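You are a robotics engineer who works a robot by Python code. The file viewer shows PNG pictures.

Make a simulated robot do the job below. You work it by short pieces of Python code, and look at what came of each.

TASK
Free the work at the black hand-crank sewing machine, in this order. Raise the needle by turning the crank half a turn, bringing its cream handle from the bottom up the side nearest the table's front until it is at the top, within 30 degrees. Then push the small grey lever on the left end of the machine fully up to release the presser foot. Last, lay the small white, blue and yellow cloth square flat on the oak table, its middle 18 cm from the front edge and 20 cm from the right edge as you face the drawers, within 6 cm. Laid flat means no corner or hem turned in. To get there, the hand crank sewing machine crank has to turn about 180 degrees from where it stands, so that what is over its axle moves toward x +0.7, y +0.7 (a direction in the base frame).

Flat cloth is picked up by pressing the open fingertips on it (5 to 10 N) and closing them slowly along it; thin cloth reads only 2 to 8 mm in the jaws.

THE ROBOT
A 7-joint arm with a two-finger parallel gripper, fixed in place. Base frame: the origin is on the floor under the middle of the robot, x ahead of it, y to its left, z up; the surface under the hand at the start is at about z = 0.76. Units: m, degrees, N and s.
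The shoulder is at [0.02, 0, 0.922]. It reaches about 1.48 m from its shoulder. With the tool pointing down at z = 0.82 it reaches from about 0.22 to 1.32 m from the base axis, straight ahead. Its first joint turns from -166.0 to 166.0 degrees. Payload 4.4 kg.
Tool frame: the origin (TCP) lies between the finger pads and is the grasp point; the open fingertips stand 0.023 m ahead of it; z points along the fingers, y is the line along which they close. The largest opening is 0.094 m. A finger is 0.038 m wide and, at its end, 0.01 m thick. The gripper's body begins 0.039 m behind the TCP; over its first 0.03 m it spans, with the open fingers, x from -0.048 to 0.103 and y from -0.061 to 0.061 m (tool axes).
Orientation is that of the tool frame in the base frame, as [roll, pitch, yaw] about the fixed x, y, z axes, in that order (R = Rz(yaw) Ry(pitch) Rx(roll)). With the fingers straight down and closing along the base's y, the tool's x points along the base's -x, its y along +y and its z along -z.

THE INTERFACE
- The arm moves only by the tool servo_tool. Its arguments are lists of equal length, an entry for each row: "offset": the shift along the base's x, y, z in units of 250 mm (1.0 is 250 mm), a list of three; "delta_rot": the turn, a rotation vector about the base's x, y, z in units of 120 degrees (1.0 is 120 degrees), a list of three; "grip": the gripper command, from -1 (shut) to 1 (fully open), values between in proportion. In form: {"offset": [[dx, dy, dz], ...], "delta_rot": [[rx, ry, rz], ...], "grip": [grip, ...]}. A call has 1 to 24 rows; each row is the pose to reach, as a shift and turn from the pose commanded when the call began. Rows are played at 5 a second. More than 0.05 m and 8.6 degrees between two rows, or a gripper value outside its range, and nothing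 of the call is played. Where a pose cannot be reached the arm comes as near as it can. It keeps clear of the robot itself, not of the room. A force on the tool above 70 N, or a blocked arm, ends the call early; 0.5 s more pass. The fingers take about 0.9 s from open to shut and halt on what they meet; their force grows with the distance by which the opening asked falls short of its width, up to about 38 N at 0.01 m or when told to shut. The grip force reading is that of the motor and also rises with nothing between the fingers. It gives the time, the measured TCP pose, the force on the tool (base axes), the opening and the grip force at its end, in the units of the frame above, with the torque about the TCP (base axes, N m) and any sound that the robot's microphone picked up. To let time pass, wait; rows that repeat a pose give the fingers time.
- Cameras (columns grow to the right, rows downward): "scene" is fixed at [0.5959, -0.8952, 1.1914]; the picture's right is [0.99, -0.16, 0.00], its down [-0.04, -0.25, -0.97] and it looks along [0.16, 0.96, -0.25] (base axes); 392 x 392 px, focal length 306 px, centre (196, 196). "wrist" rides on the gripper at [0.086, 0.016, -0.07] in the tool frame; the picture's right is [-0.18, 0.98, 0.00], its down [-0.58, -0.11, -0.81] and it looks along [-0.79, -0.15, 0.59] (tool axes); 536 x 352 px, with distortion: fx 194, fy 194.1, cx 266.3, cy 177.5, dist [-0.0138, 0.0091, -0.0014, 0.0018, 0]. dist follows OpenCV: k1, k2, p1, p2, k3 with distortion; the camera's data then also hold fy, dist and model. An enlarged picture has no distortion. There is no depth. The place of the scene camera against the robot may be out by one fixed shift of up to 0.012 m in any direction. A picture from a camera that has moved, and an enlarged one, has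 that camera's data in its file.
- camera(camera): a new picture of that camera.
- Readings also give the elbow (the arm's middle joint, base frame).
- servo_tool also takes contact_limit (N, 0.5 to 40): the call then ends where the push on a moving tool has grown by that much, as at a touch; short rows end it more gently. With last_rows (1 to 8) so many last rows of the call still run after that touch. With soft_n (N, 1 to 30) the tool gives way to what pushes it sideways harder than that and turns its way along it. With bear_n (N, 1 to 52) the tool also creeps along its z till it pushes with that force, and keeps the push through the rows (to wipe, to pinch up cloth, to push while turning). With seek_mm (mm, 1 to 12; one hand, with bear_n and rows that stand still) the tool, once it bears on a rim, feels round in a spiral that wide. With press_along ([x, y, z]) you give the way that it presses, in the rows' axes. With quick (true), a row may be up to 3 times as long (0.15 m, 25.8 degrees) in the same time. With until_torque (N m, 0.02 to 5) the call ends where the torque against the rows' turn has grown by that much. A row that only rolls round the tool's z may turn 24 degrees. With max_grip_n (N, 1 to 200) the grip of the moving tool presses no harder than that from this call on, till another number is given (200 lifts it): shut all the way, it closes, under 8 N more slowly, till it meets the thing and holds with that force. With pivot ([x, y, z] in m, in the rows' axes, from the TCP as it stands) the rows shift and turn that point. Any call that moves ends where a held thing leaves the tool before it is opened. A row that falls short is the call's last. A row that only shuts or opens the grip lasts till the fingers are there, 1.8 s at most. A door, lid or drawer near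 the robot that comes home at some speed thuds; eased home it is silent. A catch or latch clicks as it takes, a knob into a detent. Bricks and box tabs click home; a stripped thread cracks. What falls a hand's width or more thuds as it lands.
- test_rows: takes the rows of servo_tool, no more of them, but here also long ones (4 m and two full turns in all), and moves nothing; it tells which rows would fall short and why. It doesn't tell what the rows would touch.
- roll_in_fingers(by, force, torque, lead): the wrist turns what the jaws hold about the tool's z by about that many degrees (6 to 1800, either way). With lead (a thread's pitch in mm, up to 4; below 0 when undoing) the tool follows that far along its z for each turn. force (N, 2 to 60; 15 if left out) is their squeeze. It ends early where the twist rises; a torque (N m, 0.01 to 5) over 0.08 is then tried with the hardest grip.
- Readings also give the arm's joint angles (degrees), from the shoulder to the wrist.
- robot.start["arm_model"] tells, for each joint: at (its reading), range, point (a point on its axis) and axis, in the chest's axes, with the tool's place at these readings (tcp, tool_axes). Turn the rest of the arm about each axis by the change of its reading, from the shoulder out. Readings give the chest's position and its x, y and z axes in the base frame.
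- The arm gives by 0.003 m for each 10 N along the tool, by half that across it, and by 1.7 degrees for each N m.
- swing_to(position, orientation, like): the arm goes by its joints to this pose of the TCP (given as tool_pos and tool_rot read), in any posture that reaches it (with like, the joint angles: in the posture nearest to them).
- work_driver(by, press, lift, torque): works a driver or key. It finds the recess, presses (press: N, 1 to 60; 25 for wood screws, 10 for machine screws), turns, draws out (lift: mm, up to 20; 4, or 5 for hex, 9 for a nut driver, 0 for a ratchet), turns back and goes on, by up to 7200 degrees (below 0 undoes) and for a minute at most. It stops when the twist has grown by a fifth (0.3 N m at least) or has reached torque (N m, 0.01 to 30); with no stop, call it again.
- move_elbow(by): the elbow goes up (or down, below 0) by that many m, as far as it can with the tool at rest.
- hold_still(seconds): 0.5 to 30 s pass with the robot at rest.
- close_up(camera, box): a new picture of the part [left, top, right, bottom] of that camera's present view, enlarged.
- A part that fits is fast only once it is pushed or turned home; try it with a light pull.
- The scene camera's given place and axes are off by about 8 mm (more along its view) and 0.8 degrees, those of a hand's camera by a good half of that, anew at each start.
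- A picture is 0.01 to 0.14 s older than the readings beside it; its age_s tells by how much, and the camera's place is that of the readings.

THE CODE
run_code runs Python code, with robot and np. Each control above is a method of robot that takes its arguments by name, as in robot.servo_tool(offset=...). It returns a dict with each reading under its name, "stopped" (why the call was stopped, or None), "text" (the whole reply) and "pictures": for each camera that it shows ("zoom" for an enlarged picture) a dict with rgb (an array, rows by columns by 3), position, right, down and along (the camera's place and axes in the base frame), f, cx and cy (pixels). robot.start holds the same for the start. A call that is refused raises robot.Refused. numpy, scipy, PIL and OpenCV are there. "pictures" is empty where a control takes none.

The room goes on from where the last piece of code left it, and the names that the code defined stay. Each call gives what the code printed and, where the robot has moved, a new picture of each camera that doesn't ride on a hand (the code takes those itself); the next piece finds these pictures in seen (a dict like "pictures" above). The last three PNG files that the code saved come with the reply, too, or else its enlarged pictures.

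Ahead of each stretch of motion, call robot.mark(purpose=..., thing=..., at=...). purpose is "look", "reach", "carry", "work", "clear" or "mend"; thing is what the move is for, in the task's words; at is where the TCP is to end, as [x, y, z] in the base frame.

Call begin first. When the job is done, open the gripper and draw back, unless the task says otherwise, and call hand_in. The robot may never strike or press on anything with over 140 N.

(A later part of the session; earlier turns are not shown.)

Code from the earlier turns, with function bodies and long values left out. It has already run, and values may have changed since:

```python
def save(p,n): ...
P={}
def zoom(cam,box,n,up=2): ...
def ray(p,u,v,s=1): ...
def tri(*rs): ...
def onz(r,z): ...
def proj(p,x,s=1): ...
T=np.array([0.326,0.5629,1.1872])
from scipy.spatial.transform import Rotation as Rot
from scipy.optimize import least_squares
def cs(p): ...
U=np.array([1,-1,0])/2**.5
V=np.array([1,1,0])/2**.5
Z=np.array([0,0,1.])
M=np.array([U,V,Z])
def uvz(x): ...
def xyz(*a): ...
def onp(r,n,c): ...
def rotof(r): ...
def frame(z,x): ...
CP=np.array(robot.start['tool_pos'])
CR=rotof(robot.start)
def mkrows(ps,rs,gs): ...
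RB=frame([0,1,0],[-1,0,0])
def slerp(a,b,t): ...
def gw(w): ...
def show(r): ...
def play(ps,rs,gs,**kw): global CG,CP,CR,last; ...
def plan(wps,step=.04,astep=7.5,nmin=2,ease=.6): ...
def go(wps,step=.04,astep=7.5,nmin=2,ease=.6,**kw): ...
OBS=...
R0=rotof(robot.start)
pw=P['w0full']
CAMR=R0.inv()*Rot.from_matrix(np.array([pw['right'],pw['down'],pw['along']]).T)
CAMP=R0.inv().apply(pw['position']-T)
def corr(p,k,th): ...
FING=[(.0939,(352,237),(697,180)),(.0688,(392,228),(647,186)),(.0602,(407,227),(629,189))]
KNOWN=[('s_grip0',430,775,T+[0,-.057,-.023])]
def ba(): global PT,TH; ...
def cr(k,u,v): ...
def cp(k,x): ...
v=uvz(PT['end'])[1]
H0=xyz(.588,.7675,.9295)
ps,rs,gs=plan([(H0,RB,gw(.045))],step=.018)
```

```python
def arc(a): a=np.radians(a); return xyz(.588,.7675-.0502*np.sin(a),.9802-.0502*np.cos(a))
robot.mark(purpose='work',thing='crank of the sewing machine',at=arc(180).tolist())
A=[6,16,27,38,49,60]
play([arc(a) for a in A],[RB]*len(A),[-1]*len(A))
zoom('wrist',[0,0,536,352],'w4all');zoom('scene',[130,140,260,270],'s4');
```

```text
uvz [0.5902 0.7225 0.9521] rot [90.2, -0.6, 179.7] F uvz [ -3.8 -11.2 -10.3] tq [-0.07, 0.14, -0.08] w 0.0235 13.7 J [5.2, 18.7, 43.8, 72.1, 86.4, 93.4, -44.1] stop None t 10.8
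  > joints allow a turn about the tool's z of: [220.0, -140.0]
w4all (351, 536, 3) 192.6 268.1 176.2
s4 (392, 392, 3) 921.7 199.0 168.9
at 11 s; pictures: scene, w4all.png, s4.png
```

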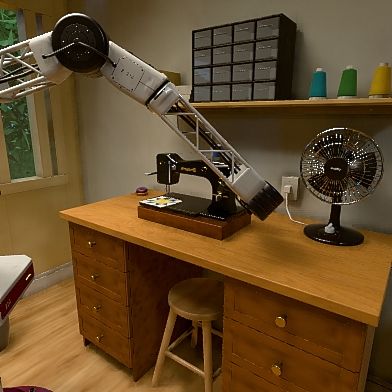

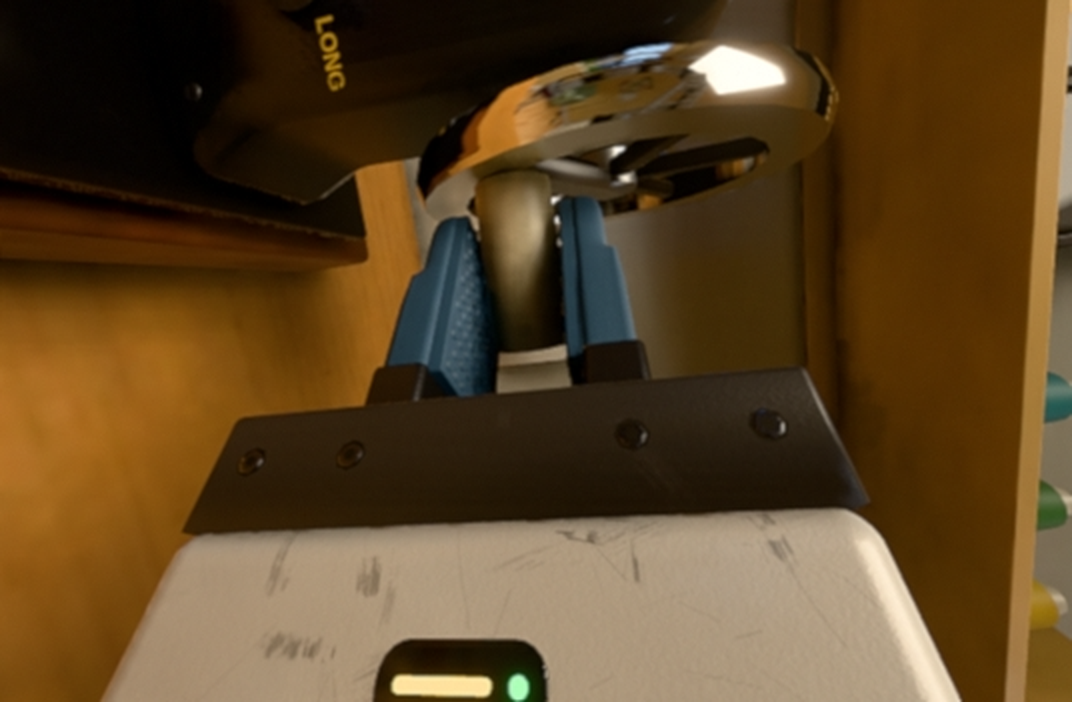

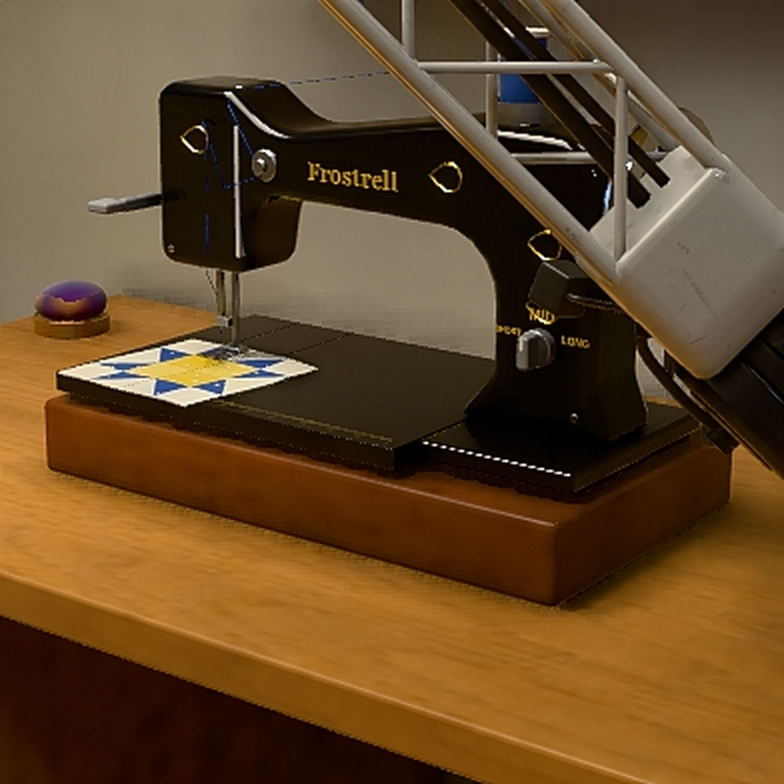

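```python
A=[68,79,90,101,112,123,134,145,156,166,175,180]
play([arc(a)+xyz(0,-.001*np.sin(np.radians(a)),.001*a/180) for a in A],[RB]*len(A),[-1]*len(A),max_grip_n=9)
zoom('wrist',[0,0,536,352],'w5all');zoom('scene',[130,140,260,270],'s5');
```

```text
uvz [0.5885 0.7665 1.0296] rot [90.4, -0.4, 179.7] F uvz [ 0.1 -3.5 -9.2] tq [-0.06, 0.17, -0.05] w 0.024 9.2 J [3.1, 17.4, 41.8, 68.6, 88.0, 92.0, -37.5] stop None t 13.6
  > joints allow a turn about the tool's z of: [210.0, -140.0]
w5all (351, 536, 3) 192.6 268.1 176.2
s5 (392, 392, 3) 921.7 199.0 168.9
at 14 s; pictures: scene, w5all.png, s5.png
```

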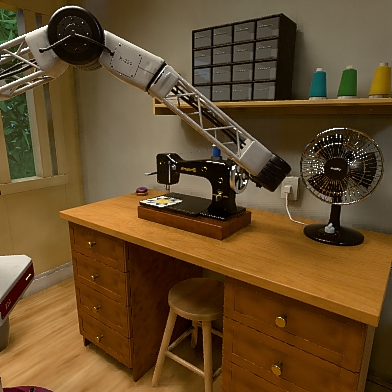

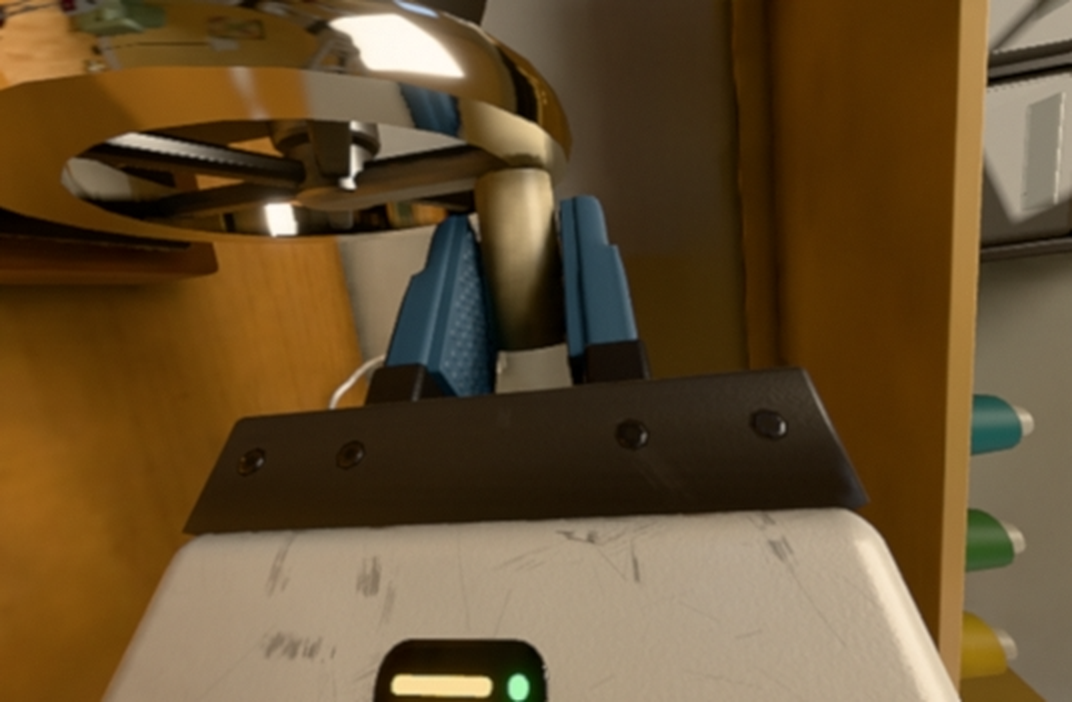

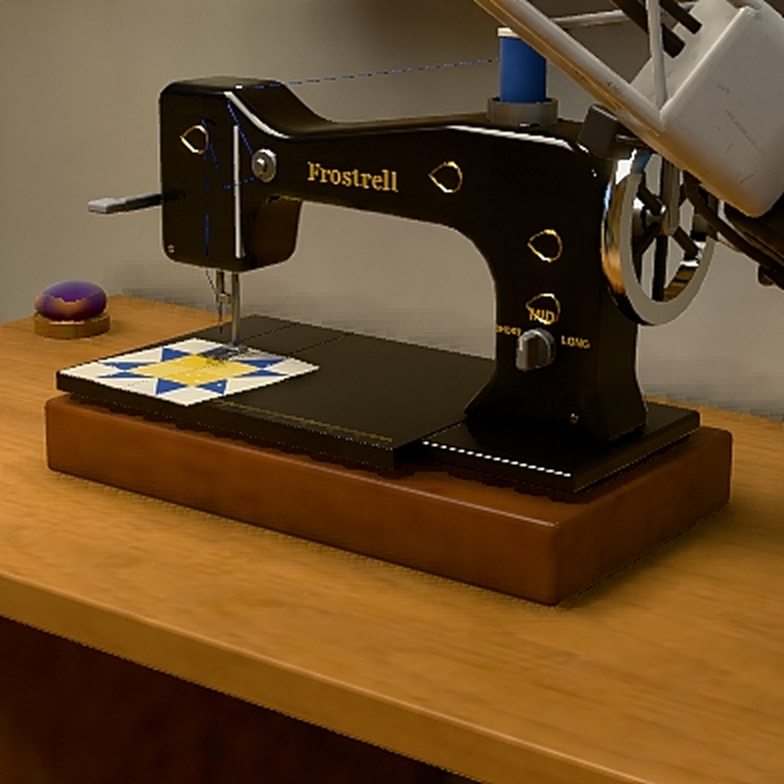

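```python
zoom('scene',[205,145,270,210],'s_crank2');zoom('scene',[130,150,195,215],'s_lever2')
for n,a,b in [('paddle front L',(176,290),(366,444)),('paddle front R',(214,296),(349,477)),('paddle back L',(216,275),(416,459)),('paddle back R',(252,281),(396,490)),('head FL bot',(330,395),(456,459)),('tear',(390,158),(392,660)),('foot front',(402,590),(438,390)),('bar',(473,572),(493,410))]:
    x,e=tri(cr('s_lever',*a),cr('w0',*b));print(n,uvz(x),e)
for n,b,u in [('pivot',(535,538),.134),('lever mid',(440,503),.134),('head BL bot',(580,503),.142),('head FL bot',(456,459),.142)]: print(n,uvz(onp(cr('w0',*b),U,u)))
print('head top FL',uvz(onp(cr('s_lever',322,45),V,.735)),'bot FR',uvz(onp(cr('s_lever',480,422),V,.735)))
for a in [(116,623),(369,691),(636,616),(388,558)]: print('cloth',uvz(onz(cr('s_lever',*a),.835)))
```

```text
s_crank2 (392, 392, 3) 1843.5 -54.3 307.6
s_lever2 (392, 392, 3) 1843.5 398.0 277.4
paddle front L [0.1267 0.6901 0.95  ] [0.0009, 0.0009]
paddle front R [0.1462 0.6909 0.9511] [0.0007, 0.0007]
paddle back L [0.1246 0.7108 0.951 ] [0.0024, 0.0024]
paddle back R [0.144  0.7107 0.9521] [0.0009, 0.0009]
head FL bot [0.1572 0.7383 0.9097] [0.0021, 0.0021]
tear [0.1902 0.7359 0.9989] [0.0009, 0.0009]
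foot front [0.1912 0.7373 0.8421] [0.0022, 0.0022]
bar [0.194  0.7701 0.8401] [0.0007, 0.0007]
pivot [0.134  0.7695 0.9567]
lever mid [0.134  0.7259 0.9575]
head BL bot [0.142  0.7945 0.9219]
head FL bot [0.142  0.7332 0.9253]
head top FL [0.1593 0.735  1.0356] bot FR [0.2299 0.735  0.9085]
cloth [0.125  0.6568 0.835 ]
cloth [0.2536 0.6488 0.835 ]
cloth [0.2674 0.7751 0.835 ]
cloth [0.1412 0.7824 0.835 ]
at 14 s; pictures: s_crank2.png, s_lever2.png
```

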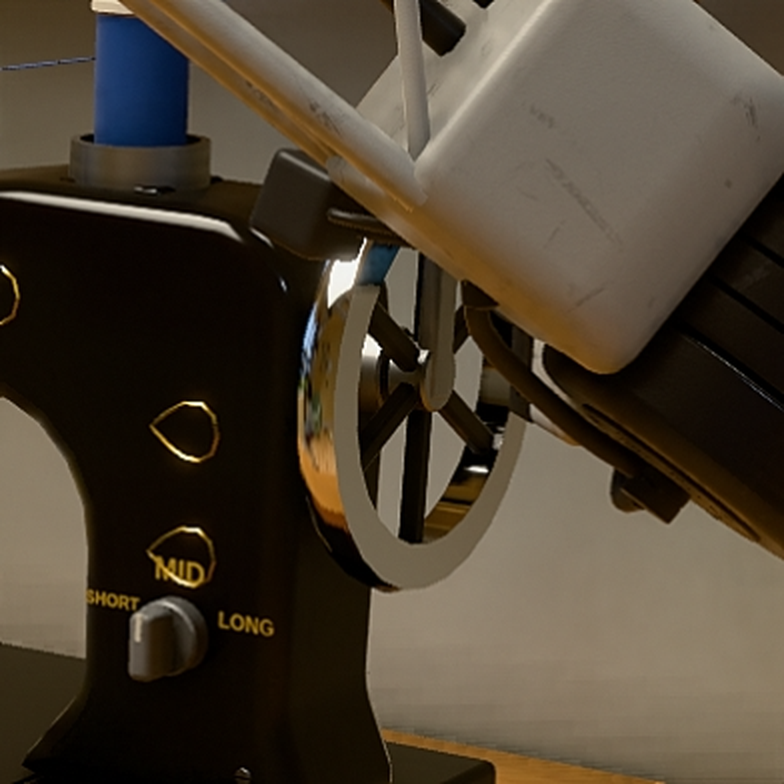

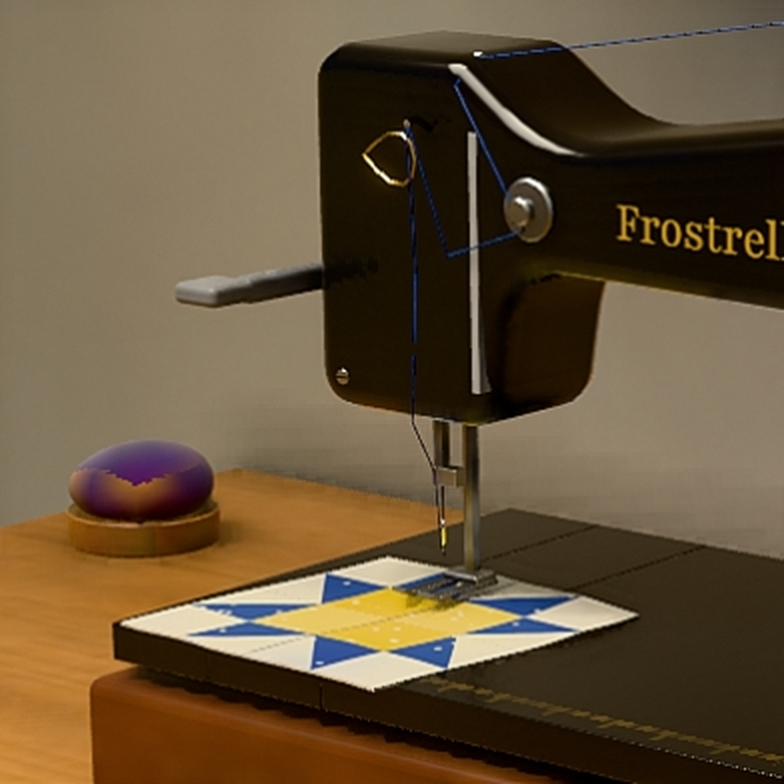

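```python
az=np.radians(70);tl=np.radians(12)
RL=frame([np.cos(az)*np.cos(tl),np.sin(az)*np.cos(tl),-np.sin(tl)],[-np.sin(az),np.cos(az),0])
print(robot.test_rows(**mkrows([xyz(.61,.70,1.03),xyz(.45,.62,1.0),xyz(.15,.645,.927),xyz(.135,.68,.927),xyz(.13,.71,1.0)],[RB,RB,RL,RL,RL],[0]*5))['text'])
robot.mark(purpose='clear',thing='cream handle of the crank',at=xyz(.60,.70,1.03).tolist())
play([xyz(.588,.767,1.030)],[RB],[gw(.05)])
go([(xyz(.60,.70,1.03),RB,gw(.05))],step=.025)
robot.mark(purpose='reach',thing='small grey lever',at=xyz(.135,.68,.927).tolist())
go([(xyz(.50,.635,1.015),RB,gw(.04)),(xyz(.25,.625,.95),RL,-1),(xyz(.15,.645,.927),RL,-1)],max_grip_n=200)
zoom('wrist',[0,0,536,352],'w6all');zoom('scene',[130,140,260,270],'s6');zoom('wrist',[150,50,380,201],'w6z');
```

```text
every row is in reach
uvz [0.588  0.7666 1.0301] rot [89.9, 0.3, 179.7] F uvz [ 0.6  0.1 -0.9] tq [0.03, -0.02, -0.01] w 0.0502 0.0 J [3.1, 17.4, 41.9, 68.6, 88.4, 92.2, -38.1] stop None t 14.6
  > joints allow a turn about the tool's z of: [210.0, -140.0]
uvz [0.5996 0.7017 1.0305] rot [89.9, 0.3, 179.6] F uvz [ 0.4 -0.1  0.1] tq [0.03, 0.01, 0.0] w 0.0502 0.1 J [6.7, 14.1, 43.4, 72.3, 86.0, 94.9, -40.0] stop None t 15.8
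  > joints allow a turn about the tool's z of: [210.0, -140.0]
uvz [0.1506 0.6449 0.9263] rot [102.0, 0.1, 159.9] F uvz [-0.1  0.  -0.3] tq [0.0, -0.01, 0.04] w 0.0 29.1 J [-21.2, -18.1, 58.3, 108.3, 121.0, 59.1, -62.9] stop None t 19.2
  > joints allow a turn about the tool's z of: [240.0, -120.0]
w6all (351, 536, 3) 192.6 268.1 176.2
s6 (392, 392, 3) 921.7 199.0 168.9
w6z (351, 536, 3) 449.1 271.9 296.0
at 19 s; pictures: scene, w6all.png, s6.png, w6z.png
```

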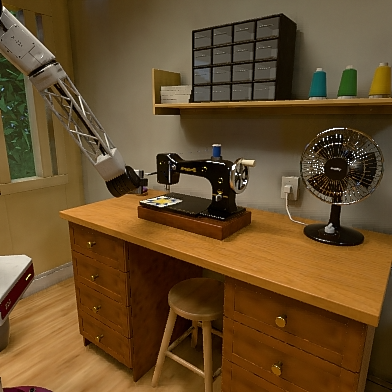

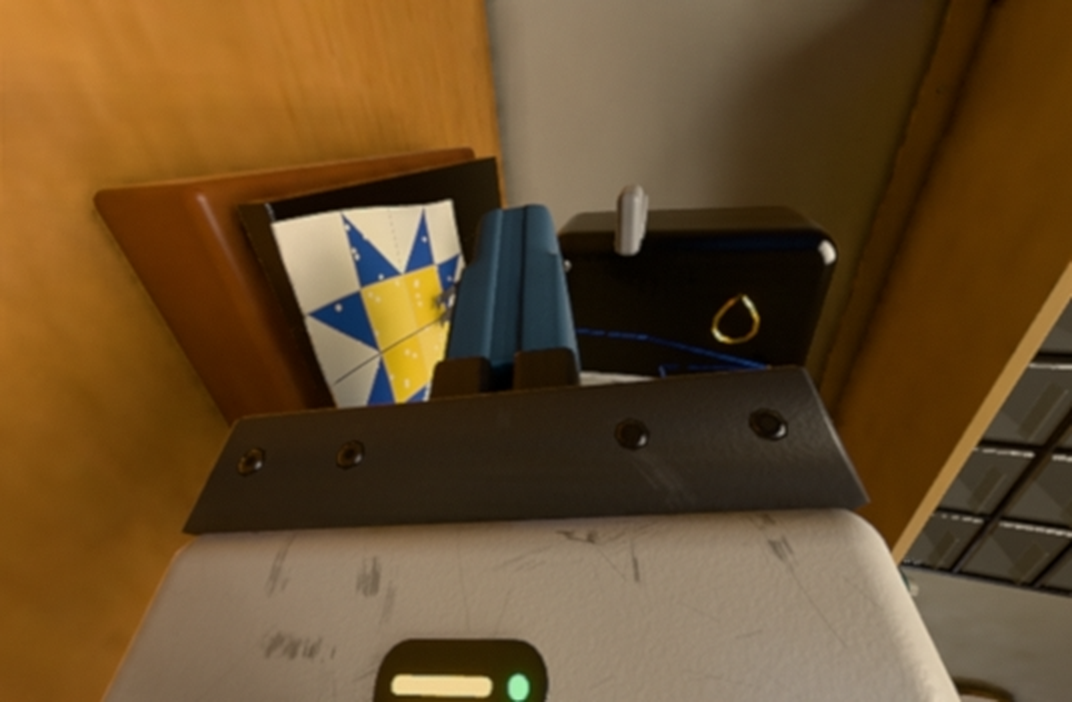

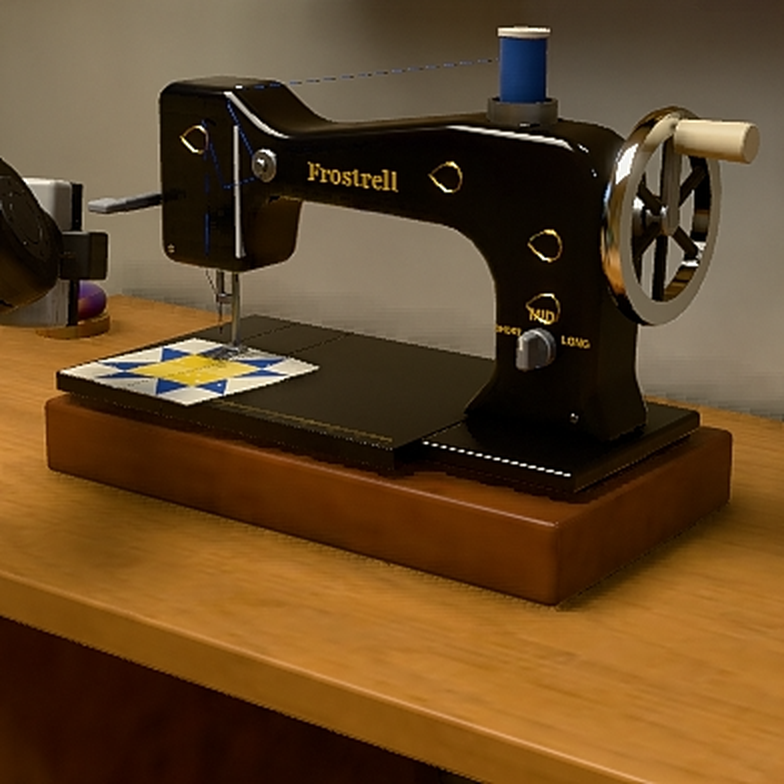

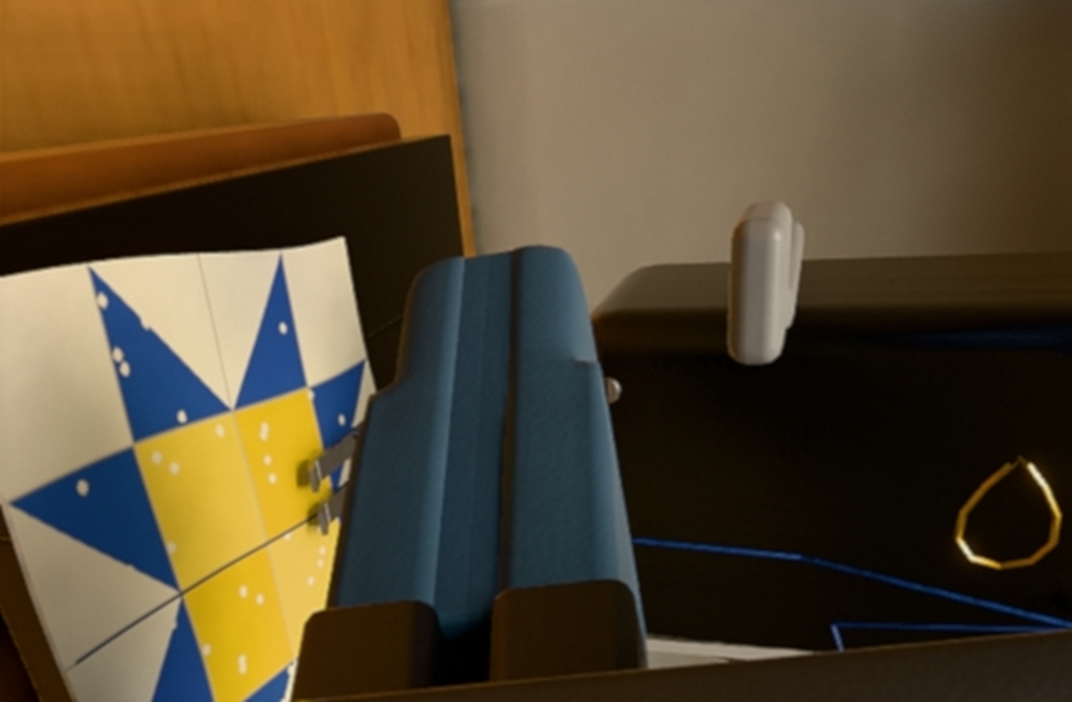

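```python
OBS['bedBL'].append(('w6z',449,135)); OBS['baseFL'].append(('w6all',94,192))
OBS['screw']=[('s_lever',342,376),('w6z',611,389)]
OBS['tear1']=[('s_lever',364,156),('w6z',1021,458)]
OBS['thread']=[('s_lever',447,256),('w6z',834,626)]
OBS['c2FL']=[('s_lever2',119,622),('w6all',272,222)]
OBS['c2BL']=[('s_lever2',390,557),('w6z',344,237)]
OBS['padfront']=[('s_lever',194,295),('w6z',754,290),('w0',357,461)]
ba()
print('head left',uvz(onp(cr('w6z',800,335),V,.738)),uvz(onp(cr('w6z',820,259),V,.798)),uvz(onp(cr('s_lever',322,200),V,.738)))
for a in [(755,220),(755,364),(729,290),(785,290)]: print(uvz(onp(cr('w6z',*a),V,uvz(PT['padfront'])[1]+.002)))
for d in [(.019,.01,.023),(-.019,.01,.023),(0,.01,.023),(0,.014,0),(0,.02,-.03)]: print(uvz(RL.apply(d)))
```

```text
cost 7.6635038749184625 39 [-0.0001  0.0043 -0.0158 -0.0018 -0.0061 -0.0071  0.002   0.0046  0.0044
 -0.0074  0.0025 -0.0019] [0.0191 0.0227 0.0011]
end [0.5975 0.7679 0.93  ] [0.0015 0.0049 0.0009]
hub [0.5496 0.7677 0.9809] [0.0019 0.0035 0.0008]
baseFR [0.5428 0.653  0.7626] [0.0016 0.0025 0.0026]
knob [0.4815 0.7075 0.9024] [0.0014 0.0031 0.0015]
tear2 [0.4692 0.7327 0.9595] [0.0016 0.0038 0.0011]
tear3 [0.3959 0.7293 0.9951] [0.0071 0.0125 0.0018]
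sock [0.6305 1.0626 0.9214] [0.0019 0.0113 0.0019]
clothFL [0.1248 0.658  0.8353] [0.0019 0.0018 0.0012]
clothBL [0.139  0.7862 0.8348] [0.0019 0.002  0.0013]
bedBL [0.1214 0.8816 0.8325] [0.0015 0.0022 0.0011]
baseFL [0.1138 0.6554 0.7619] [0.0015 0.0019 0.0019]
tableBL [-0.2522  1.1014  0.755 ] [0.0028 0.0048 0.003 ]
paddle [0.1337 0.7015 0.9512] [0.0018 0.0016 0.0011]
screw [0.1652 0.7352 0.9179] [0.0014 0.0017 0.0008]
tear1 [0.1784 0.7351 0.9989] [0.0015 0.0016 0.0008]
thread [0.2186 0.7329 0.9674] [0.0015 0.0015 0.0008]
c2FL [0.1265 0.6577 0.8358] [0.0014 0.0018 0.0013]
c2BL [0.14   0.7862 0.8355] [0.0014 0.0021 0.0011]
padfront [0.1364 0.6911 0.9497] [0.0014 0.0014 0.0007]
head left [0.155 0.738 0.956] [0.1515 0.798  0.9591] [0.155  0.738  0.9801]
[0.1271 0.6931 0.9492]
[0.1478 0.6931 0.95  ]
[0.1367 0.6931 0.9457]
[0.1369 0.6931 0.9538]
[-0.0276  0.0142  0.005 ]
[0.0068 0.0303 0.005 ]
[-0.0104  0.0223  0.005 ]
[-0.0012  0.0026  0.0137]
[ 0.0106 -0.0228  0.0258]
at 19 s; pictures: none, as the robot has not moved
```

```python
def lev(a,r=.062):
    b=np.radians(a); return xyz(.136-.003*max(a,0)/70,.769-r*np.cos(b)-.004*np.sin(b)-.0295,.95+r*np.sin(b)-.004*np.cos(b)-.005)
go([(xyz(.136,.6775,.931),RL,-1)],step=.015)
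robot.mark(purpose='work',thing='small grey lever',at=lev(50).tolist())
A=list(np.arange(-5,71,4.5))
play([lev(a) for a in A],[RL]*len(A),[-1]*len(A),contact_limit=10)
zoom('wrist',[150,50,380,201],'w7z');zoom('scene',[130,150,195,215],'s7');
```

```text
uvz [0.1367 0.6779 0.9327] rot [101.9, 0.2, 159.9] F uvz [-0.5  0.5  0.2] tq [-0.02, 0.03, 0.02] w 0.0 29.4 J [-23.9, -16.4, 58.0, 105.8, 123.0, 57.2, -62.5] stop None t 20.2
  > joints allow a turn about the tool's z of: [240.0, -120.0]
uvz [0.1351 0.6935 0.988 ] rot [102.2, 0.0, 159.9] F uvz [ 0.1 -1.6 -1.5] tq [0.0, -0.02, -0.02] w 0.0 29.5 J [-24.6, -18.0, 54.2, 105.8, 120.8, 53.9, -57.3] stop stopped in row 15: the force on the tool changed by as much as was asked; the commanded pose now lies on the row's line, as far along as the tool got t 23.7
  > joints allow a turn about the tool's z of: [240.0, -130.0]
  > heard: click
  > stopped in row 15: the force on the tool changed by as much as was asked; the commanded pose now lies on the row's line, as far along as the tool got
w7z (351, 536, 3) 449.1 271.9 296.0
s7 (392, 392, 3) 1843.5 398.0 277.4
at 24 s; pictures: scene, w7z.png, s7.png
```

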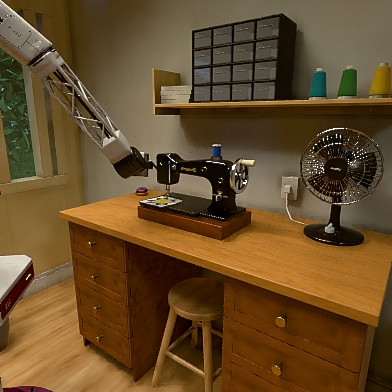

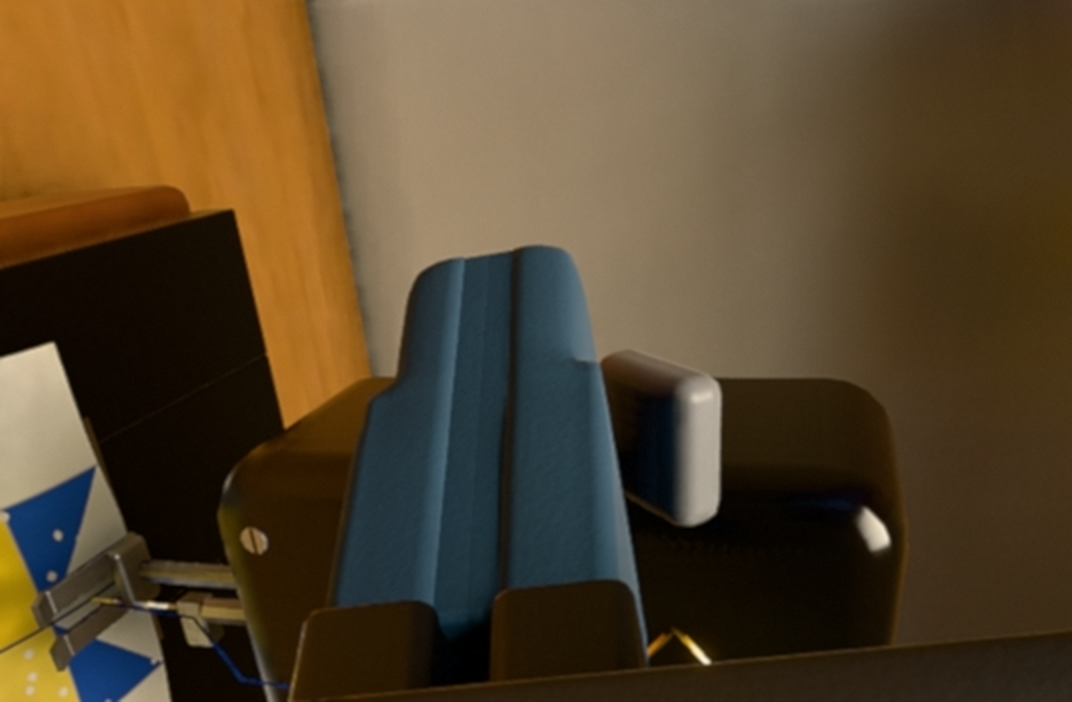

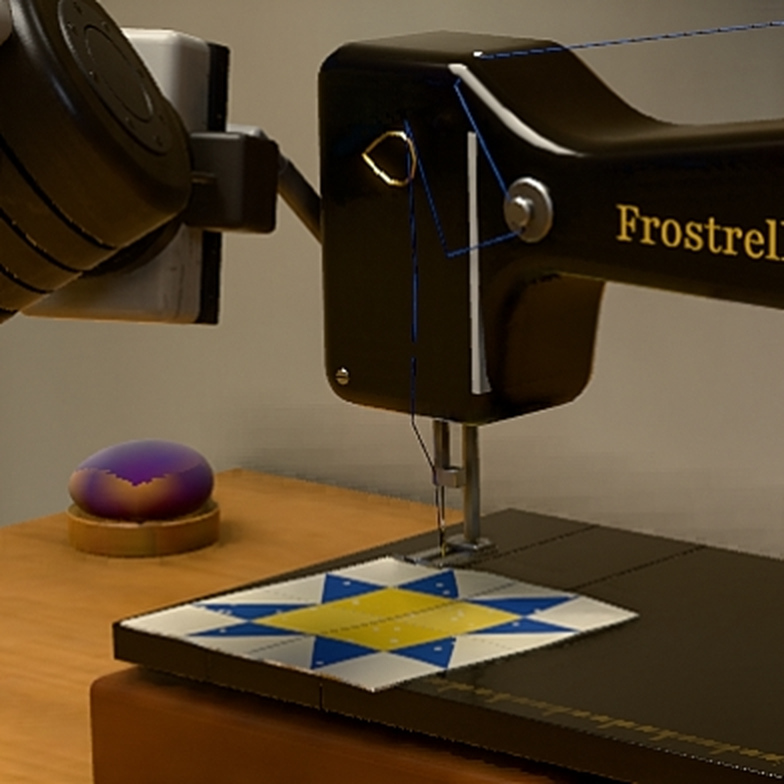

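```python
tl=np.radians(14); RC=frame(-Z*np.cos(tl)+V*np.sin(tl),-V)
WP=[(xyz(.147,.66,.978),slerp(RL,RC,.06),-1),(xyz(.18,.65,.93),slerp(RL,RC,.7),gw(.03)),(xyz(.194,.68,.885),RC,gw(.042))]
ps,rs,gs=plan(WP,step=.025);print(len(ps))
AM=robot.start['arm_model']
def boxpts(lo,hi): return np.array(np.meshgrid(*[np.linspace(a,b,6) for a,b in zip(lo,hi)])).reshape(3,-1).T
G=np.vstack([boxpts([-.019,-.035,-.039],[.019,.035,.023]),boxpts([-.048,-.061,-.12],[.03,.061,-.039]),boxpts([.07,-.005,-.1],[.11,.04,-.055])])
def dbox(p,lo,hi): return np.linalg.norm(np.maximum(0,np.maximum(np.array(lo)-p,p-np.array(hi))),axis=-1).min()
for p,r in list(zip(ps,rs))+[(xyz(.194,.686,.861),RC)]:
    q=(M@(p+r.apply(G)).T).T; w=uvz(p+r.apply([0,0,-.177]))
    print(uvz(p),[round(dbox(q,*b),3) for b in (([.152,.733,.905],[.5,.8,1.04]),([.127,.714,.995],[.147,.74,1.015]),([.12,.65,.76],[.54,.88,.835]))],[round(dbox(w,*b)-.066,3) for b in (([.152,.733,.905],[.5,.8,1.04]),([.127,.714,.995],[.147,.74,1.015]))])
print(robot.test_rows(**mkrows(ps,rs,gs))['text'])
```

```text
18
[0.1382 0.6834 0.9855] [np.float64(0.017), np.float64(0.0), np.float64(0.1)] [np.float64(0.14), np.float64(0.132)]
[0.1425 0.6697 0.9822] [np.float64(0.029), np.float64(0.009), np.float64(0.099)] [np.float64(0.152), np.float64(0.145)]
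[0.1468 0.6601 0.9782] [np.float64(0.037), np.float64(0.018), np.float64(0.099)] [np.float64(0.159), np.float64(0.154)]
[0.1508 0.6581 0.9738] [np.float64(0.038), np.float64(0.019), np.float64(0.097)] [np.float64(0.157), np.float64(0.155)]
[0.1548 0.6562 0.9693] [np.float64(0.04), np.float64(0.021), np.float64(0.091)] [np.float64(0.154), np.float64(0.155)]
[0.1587 0.6545 0.9647] [np.float64(0.041), np.float64(0.023), np.float64(0.086)] [np.float64(0.15), np.float64(0.154)]
[0.1625 0.653  0.96  ] [np.float64(0.042), np.float64(0.026), np.float64(0.08)] [np.float64(0.143), np.float64(0.15)]
[0.1661 0.6518 0.955 ] [np.float64(0.043), np.float64(0.032), np.float64(0.075)] [np.float64(0.135), np.float64(0.145)]
[0.1696 0.651  0.9497] [np.float64(0.045), np.float64(0.04), np.float64(0.07)] [np.float64(0.127), np.float64(0.139)]
[0.1729 0.6504 0.944 ] [np.float64(0.046), np.float64(0.038), np.float64(0.066)] [np.float64(0.118), np.float64(0.13)]
[0.1763 0.6501 0.9376] [np.float64(0.048), np.float64(0.031), np.float64(0.062)] [np.float64(0.109), np.float64(0.121)]
[0.1797 0.65   0.9306] [np.float64(0.046), np.float64(0.028), np.float64(0.057)] [np.float64(0.1), np.float64(0.111)]
[0.183  0.6519 0.9227] [np.float64(0.043), np.float64(0.024), np.float64(0.051)] [np.float64(0.09), np.float64(0.1)]
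[0.186  0.6572 0.9138] [np.float64(0.038), np.float64(0.024), np.float64(0.044)] [np.float64(0.076), np.float64(0.085)]
[0.1886 0.6638 0.905 ] [np.float64(0.033), np.float64(0.022), np.float64(0.037)] [np.float64(0.062), np.float64(0.069)]
[0.1909 0.6704 0.8969] [np.float64(0.026), np.float64(0.018), np.float64(0.031)] [np.float64(0.05), np.float64(0.055)]
[0.1927 0.6759 0.8901] [np.float64(0.02), np.float64(0.014), np.float64(0.027)] [np.float64(0.039), np.float64(0.042)]
[0.194 0.68  0.885] [np.float64(0.016), np.float64(0.013), np.float64(0.023)] [np.float64(0.031), np.float64(0.033)]
[0.194 0.686 0.861] [np.float64(0.01), np.float64(0.012), np.float64(0.0)] [np.float64(0.024), np.float64(0.021)]
every row is in reach
at 24 s; pictures: scene
```

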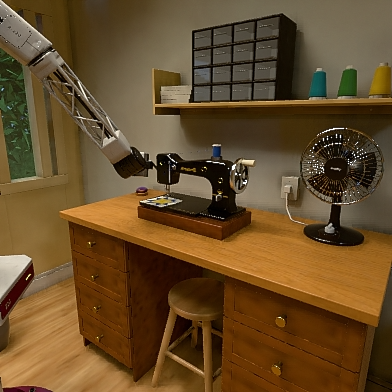

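```python
tl=np.radians(11); RC=frame(-Z*np.cos(tl)+V*np.sin(tl),-V)
WP=[(xyz(.147,.66,.978),slerp(RL,RC,.06),-1),(xyz(.18,.65,.93),slerp(RL,RC,.7),gw(.03)),(xyz(.194,.68,.878),RC,gw(.042))]
robot.mark(purpose='reach',thing='cloth square',at=xyz(.194,.682,.861).tolist())
go(WP,step=.025)
zoom('wrist',[0,0,536,352],'w8all');zoom('scene',[110,125,210,225],'s8');
```

```text
uvz [0.1937 0.68   0.8798] rot [179.8, 11.2, -135.1] F uvz [-0.1  0.1  0.1] tq [0.01, -0.01, 0.0] w 0.0417 0.1 J [-29.1, 1.3, 32.3, 108.5, 6.9, 27.4, -21.6] stop None t 27.8
  > joints allow a turn about the tool's z of: [190.0, -150.0]
w8all (351, 536, 3) 192.6 268.1 176.2
s8 (392, 392, 3) 1198.3 337.1 278.3
at 28 s; pictures: scene, w8all.png, s8.png
```

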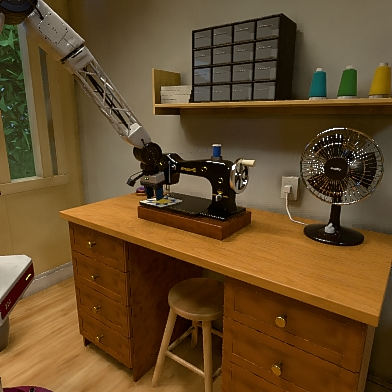

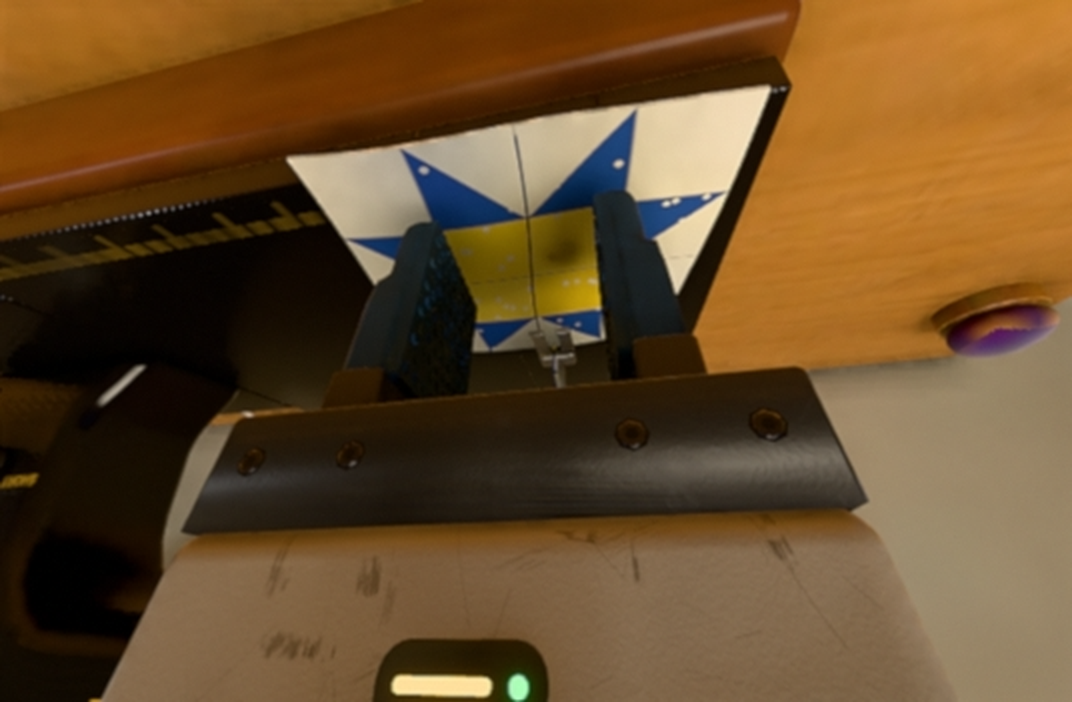

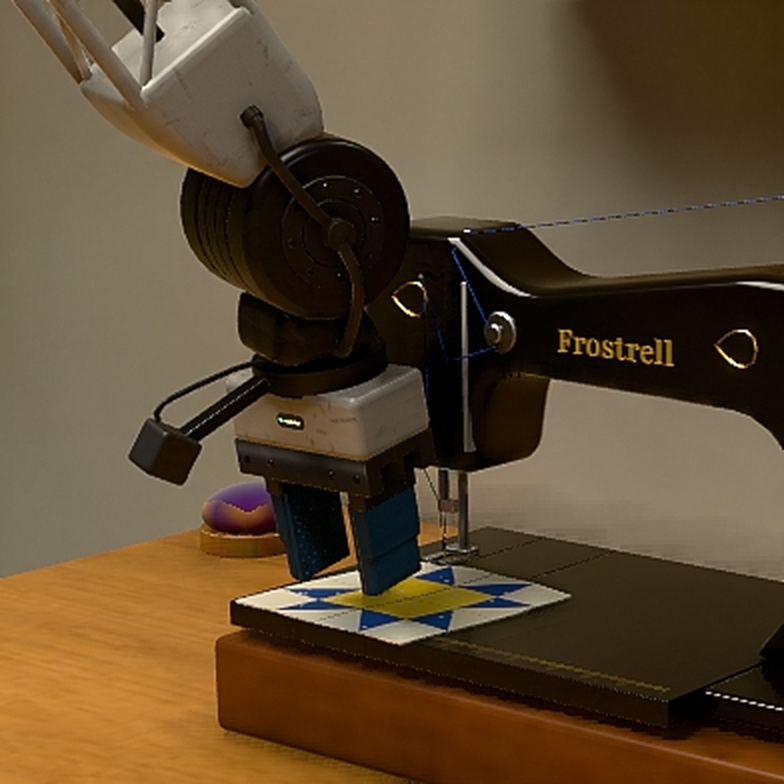

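```python
print([uvz(onz(cr('w8all',*a),.8355)) for a in [(287,158),(514,126),(769,86)]])
zs=[.873,.868,.864,.861,.858,.855]
play([xyz(.192,.683,z) for z in zs],[RC]*6,[gw(.042)]*6,contact_limit=3)
ws=[.042,.042]+list(np.linspace(.038,0,11))+[0]
play([CP]*len(ws),[CR]*len(ws),[gw(w) for w in ws],bear_n=8,press_along=[0,0,-1])
zoom('wrist',[100,0,436,220],'w9');zoom('scene',[130,160,195,225],'s9');
```

```text
[array([0.256 , 0.6499, 0.8355]), array([0.1918, 0.6539, 0.8355]), array([0.1279, 0.6569, 0.8355])]
uvz [0.1923 0.6833 0.8626] rot [179.8, 11.1, -135.2] F uvz [ 0.4 -0.9  0.9] tq [0.02, -0.02, 0.02] w 0.0417 0.0 J [-29.4, 2.3, 33.0, 108.1, 7.1, 26.1, -21.6] stop stopped in row 6: the force on the tool changed by as much as was asked; the commanded pose now lies on the row's line, as far along as the tool got t 29.4
  > joints allow a turn about the tool's z of: [190.0, -150.0]
  > stopped in row 6: the force on the tool changed by as much as was asked; the commanded pose now lies on the row's line, as far along as the tool got
uvz [0.1922 0.6833 0.8622] rot [179.8, 10.8, -135.0] F uvz [-1.1 -1.   6.8] tq [-0.09, 0.11, 0.0] w 0.0022 38.6 J [-29.4, 2.4, 32.9, 108.1, 6.9, 26.4, -21.5] stop None t 35.0
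  > mean force: [-0.19, -0.17, 7.73]
  > joints allow a turn about the tool's z of: [190.0, -150.0]
w9 (351, 536, 3) 307.7 266.5 281.5
s9 (392, 392, 3) 1843.5 398.0 217.1
at 35 s; pictures: scene, w9.png, s9.png
```

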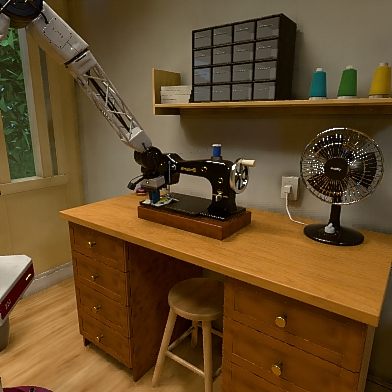

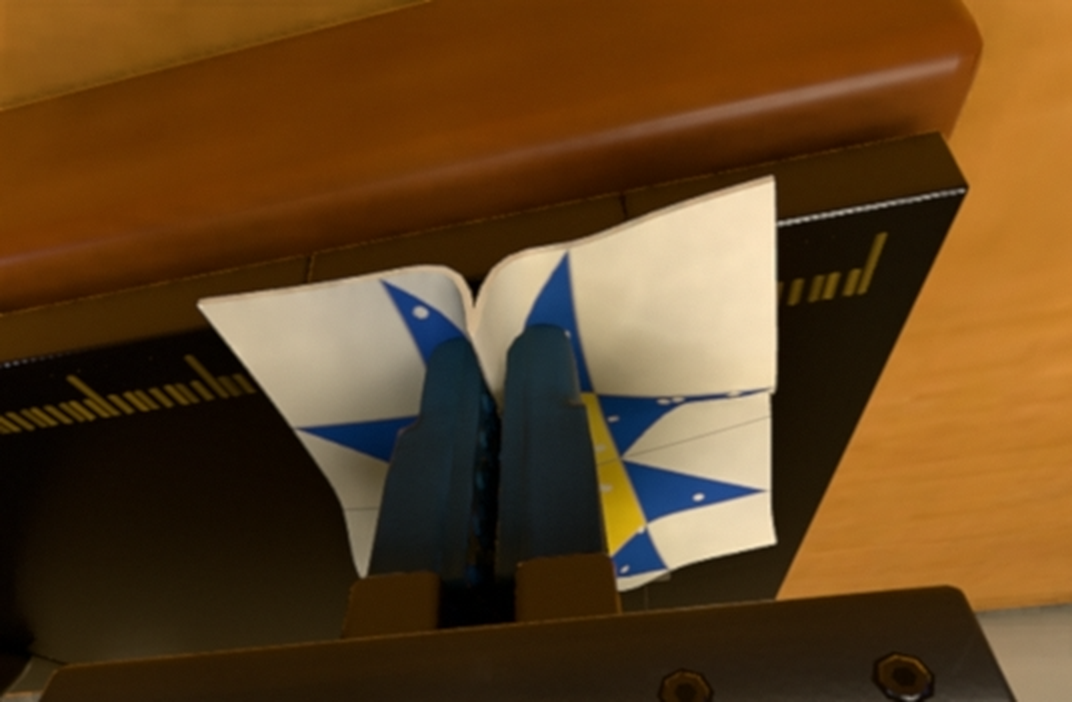

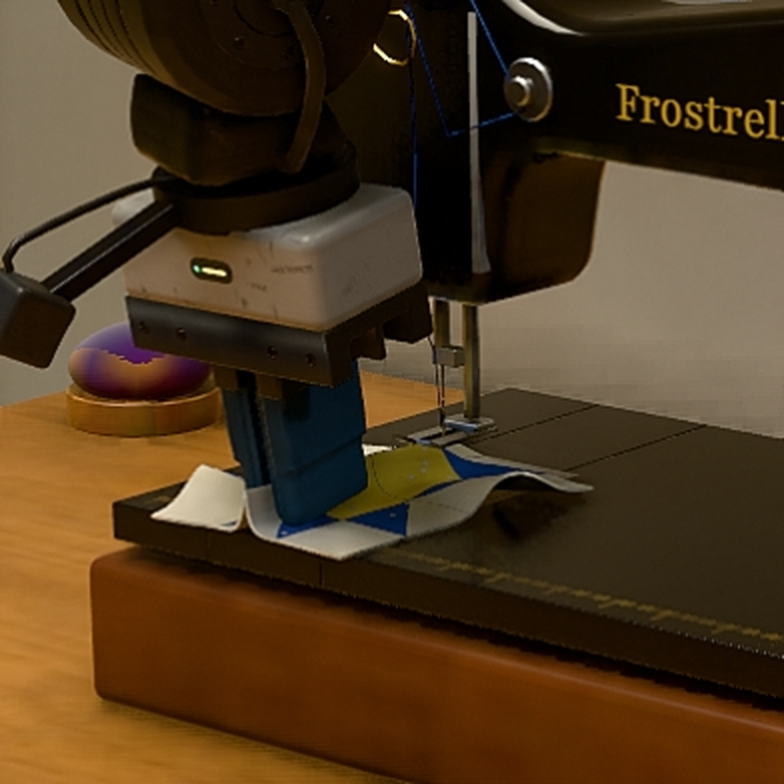

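```python
for z in (.76,):
    print([uvz(onz(cr(k,a,b),z)) for k,a,b in [('s_FR',628,618),('s_FR',779,0),('s_FL',112,382)]])
robot.mark(purpose='carry',thing='cloth square',at=xyz(.84,.655,.787).tolist())
go([(xyz(.192,.675,.8655),RC,-1),(xyz(.192,.615,.868),RC,-1),(xyz(.205,.58,.895),RC,-1),(xyz(.27,.57,.93),RC,-1)],step=.015)
zoom('wrist',[100,0,436,220],'w10');zoom('scene',[100,150,200,250],'s10');
```

```text
[array([1.0477, 0.499 , 0.76  ]), array([1.0492, 0.8042, 0.76  ]), array([-0.2442,  0.4994,  0.76  ])]
uvz [0.2693 0.5701 0.9279] rot [-179.8, 11.2, -134.9] F uvz [-0.8  0.3 -0.3] tq [0.0, -0.07, -0.04] w 0.0022 38.2 J [-19.0, -7.5, 31.8, 115.4, 9.5, 30.4, -33.9] stop None t 38.9
  > joints allow a turn about the tool's z of: [200.0, -140.0]
w10 (351, 536, 3) 307.7 266.5 281.5
s10 (392, 392, 3) 1198.3 376.3 180.3
at 40 s; pictures: scene, w10.png, s10.png
```

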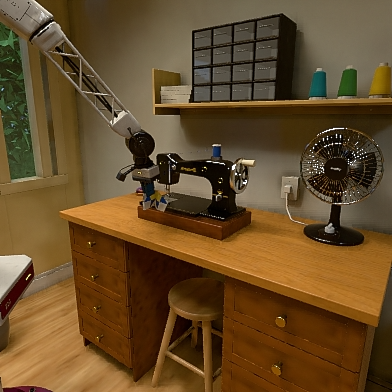

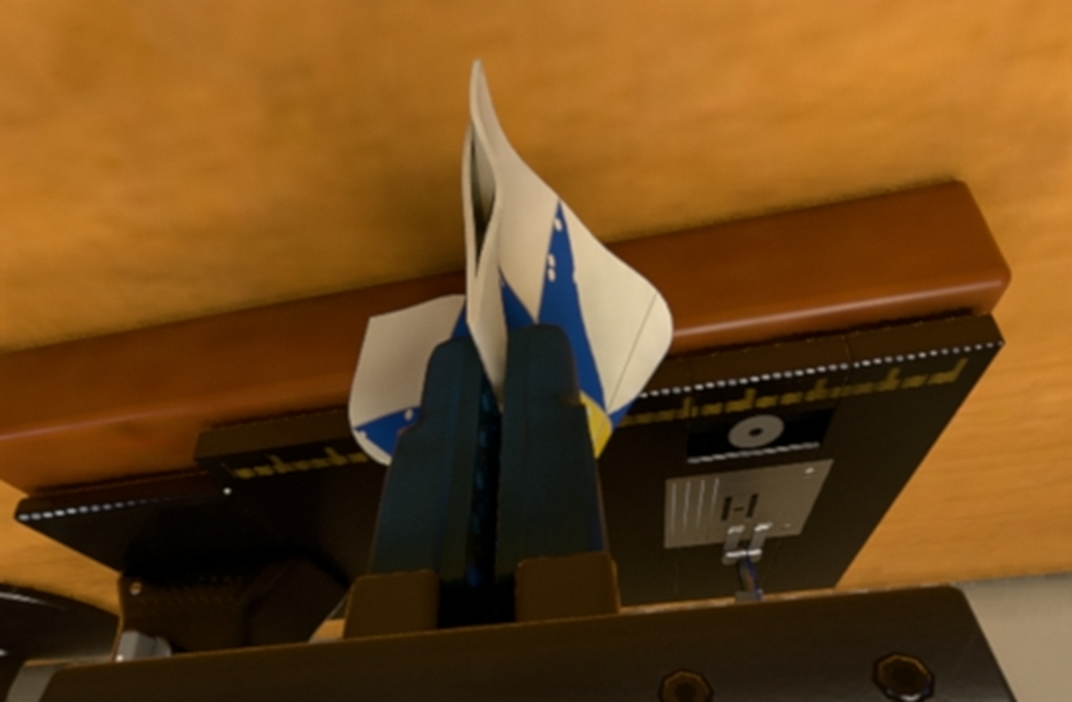

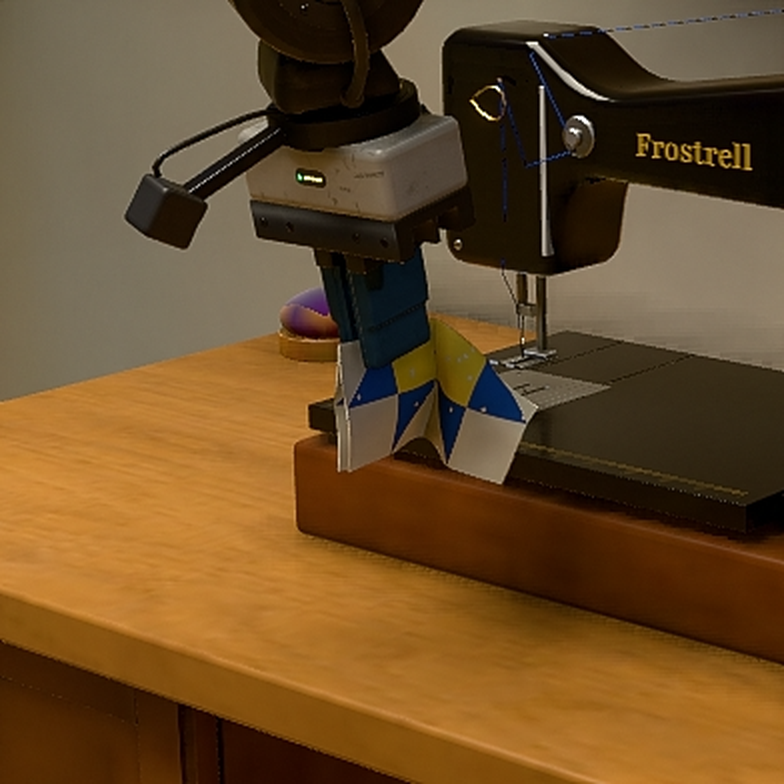

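```python
import time
zoom('wrist',[180,0,380,160],'w10z');zoom('scene',[130,175,180,225],'s10z');
```

```text
w10z (351, 536, 3) 425.3 238.6 389.1
s10z (392, 392, 3) 2396.5 517.4 164.6
at 40 s; pictures: w10z.png, s10z.png
```

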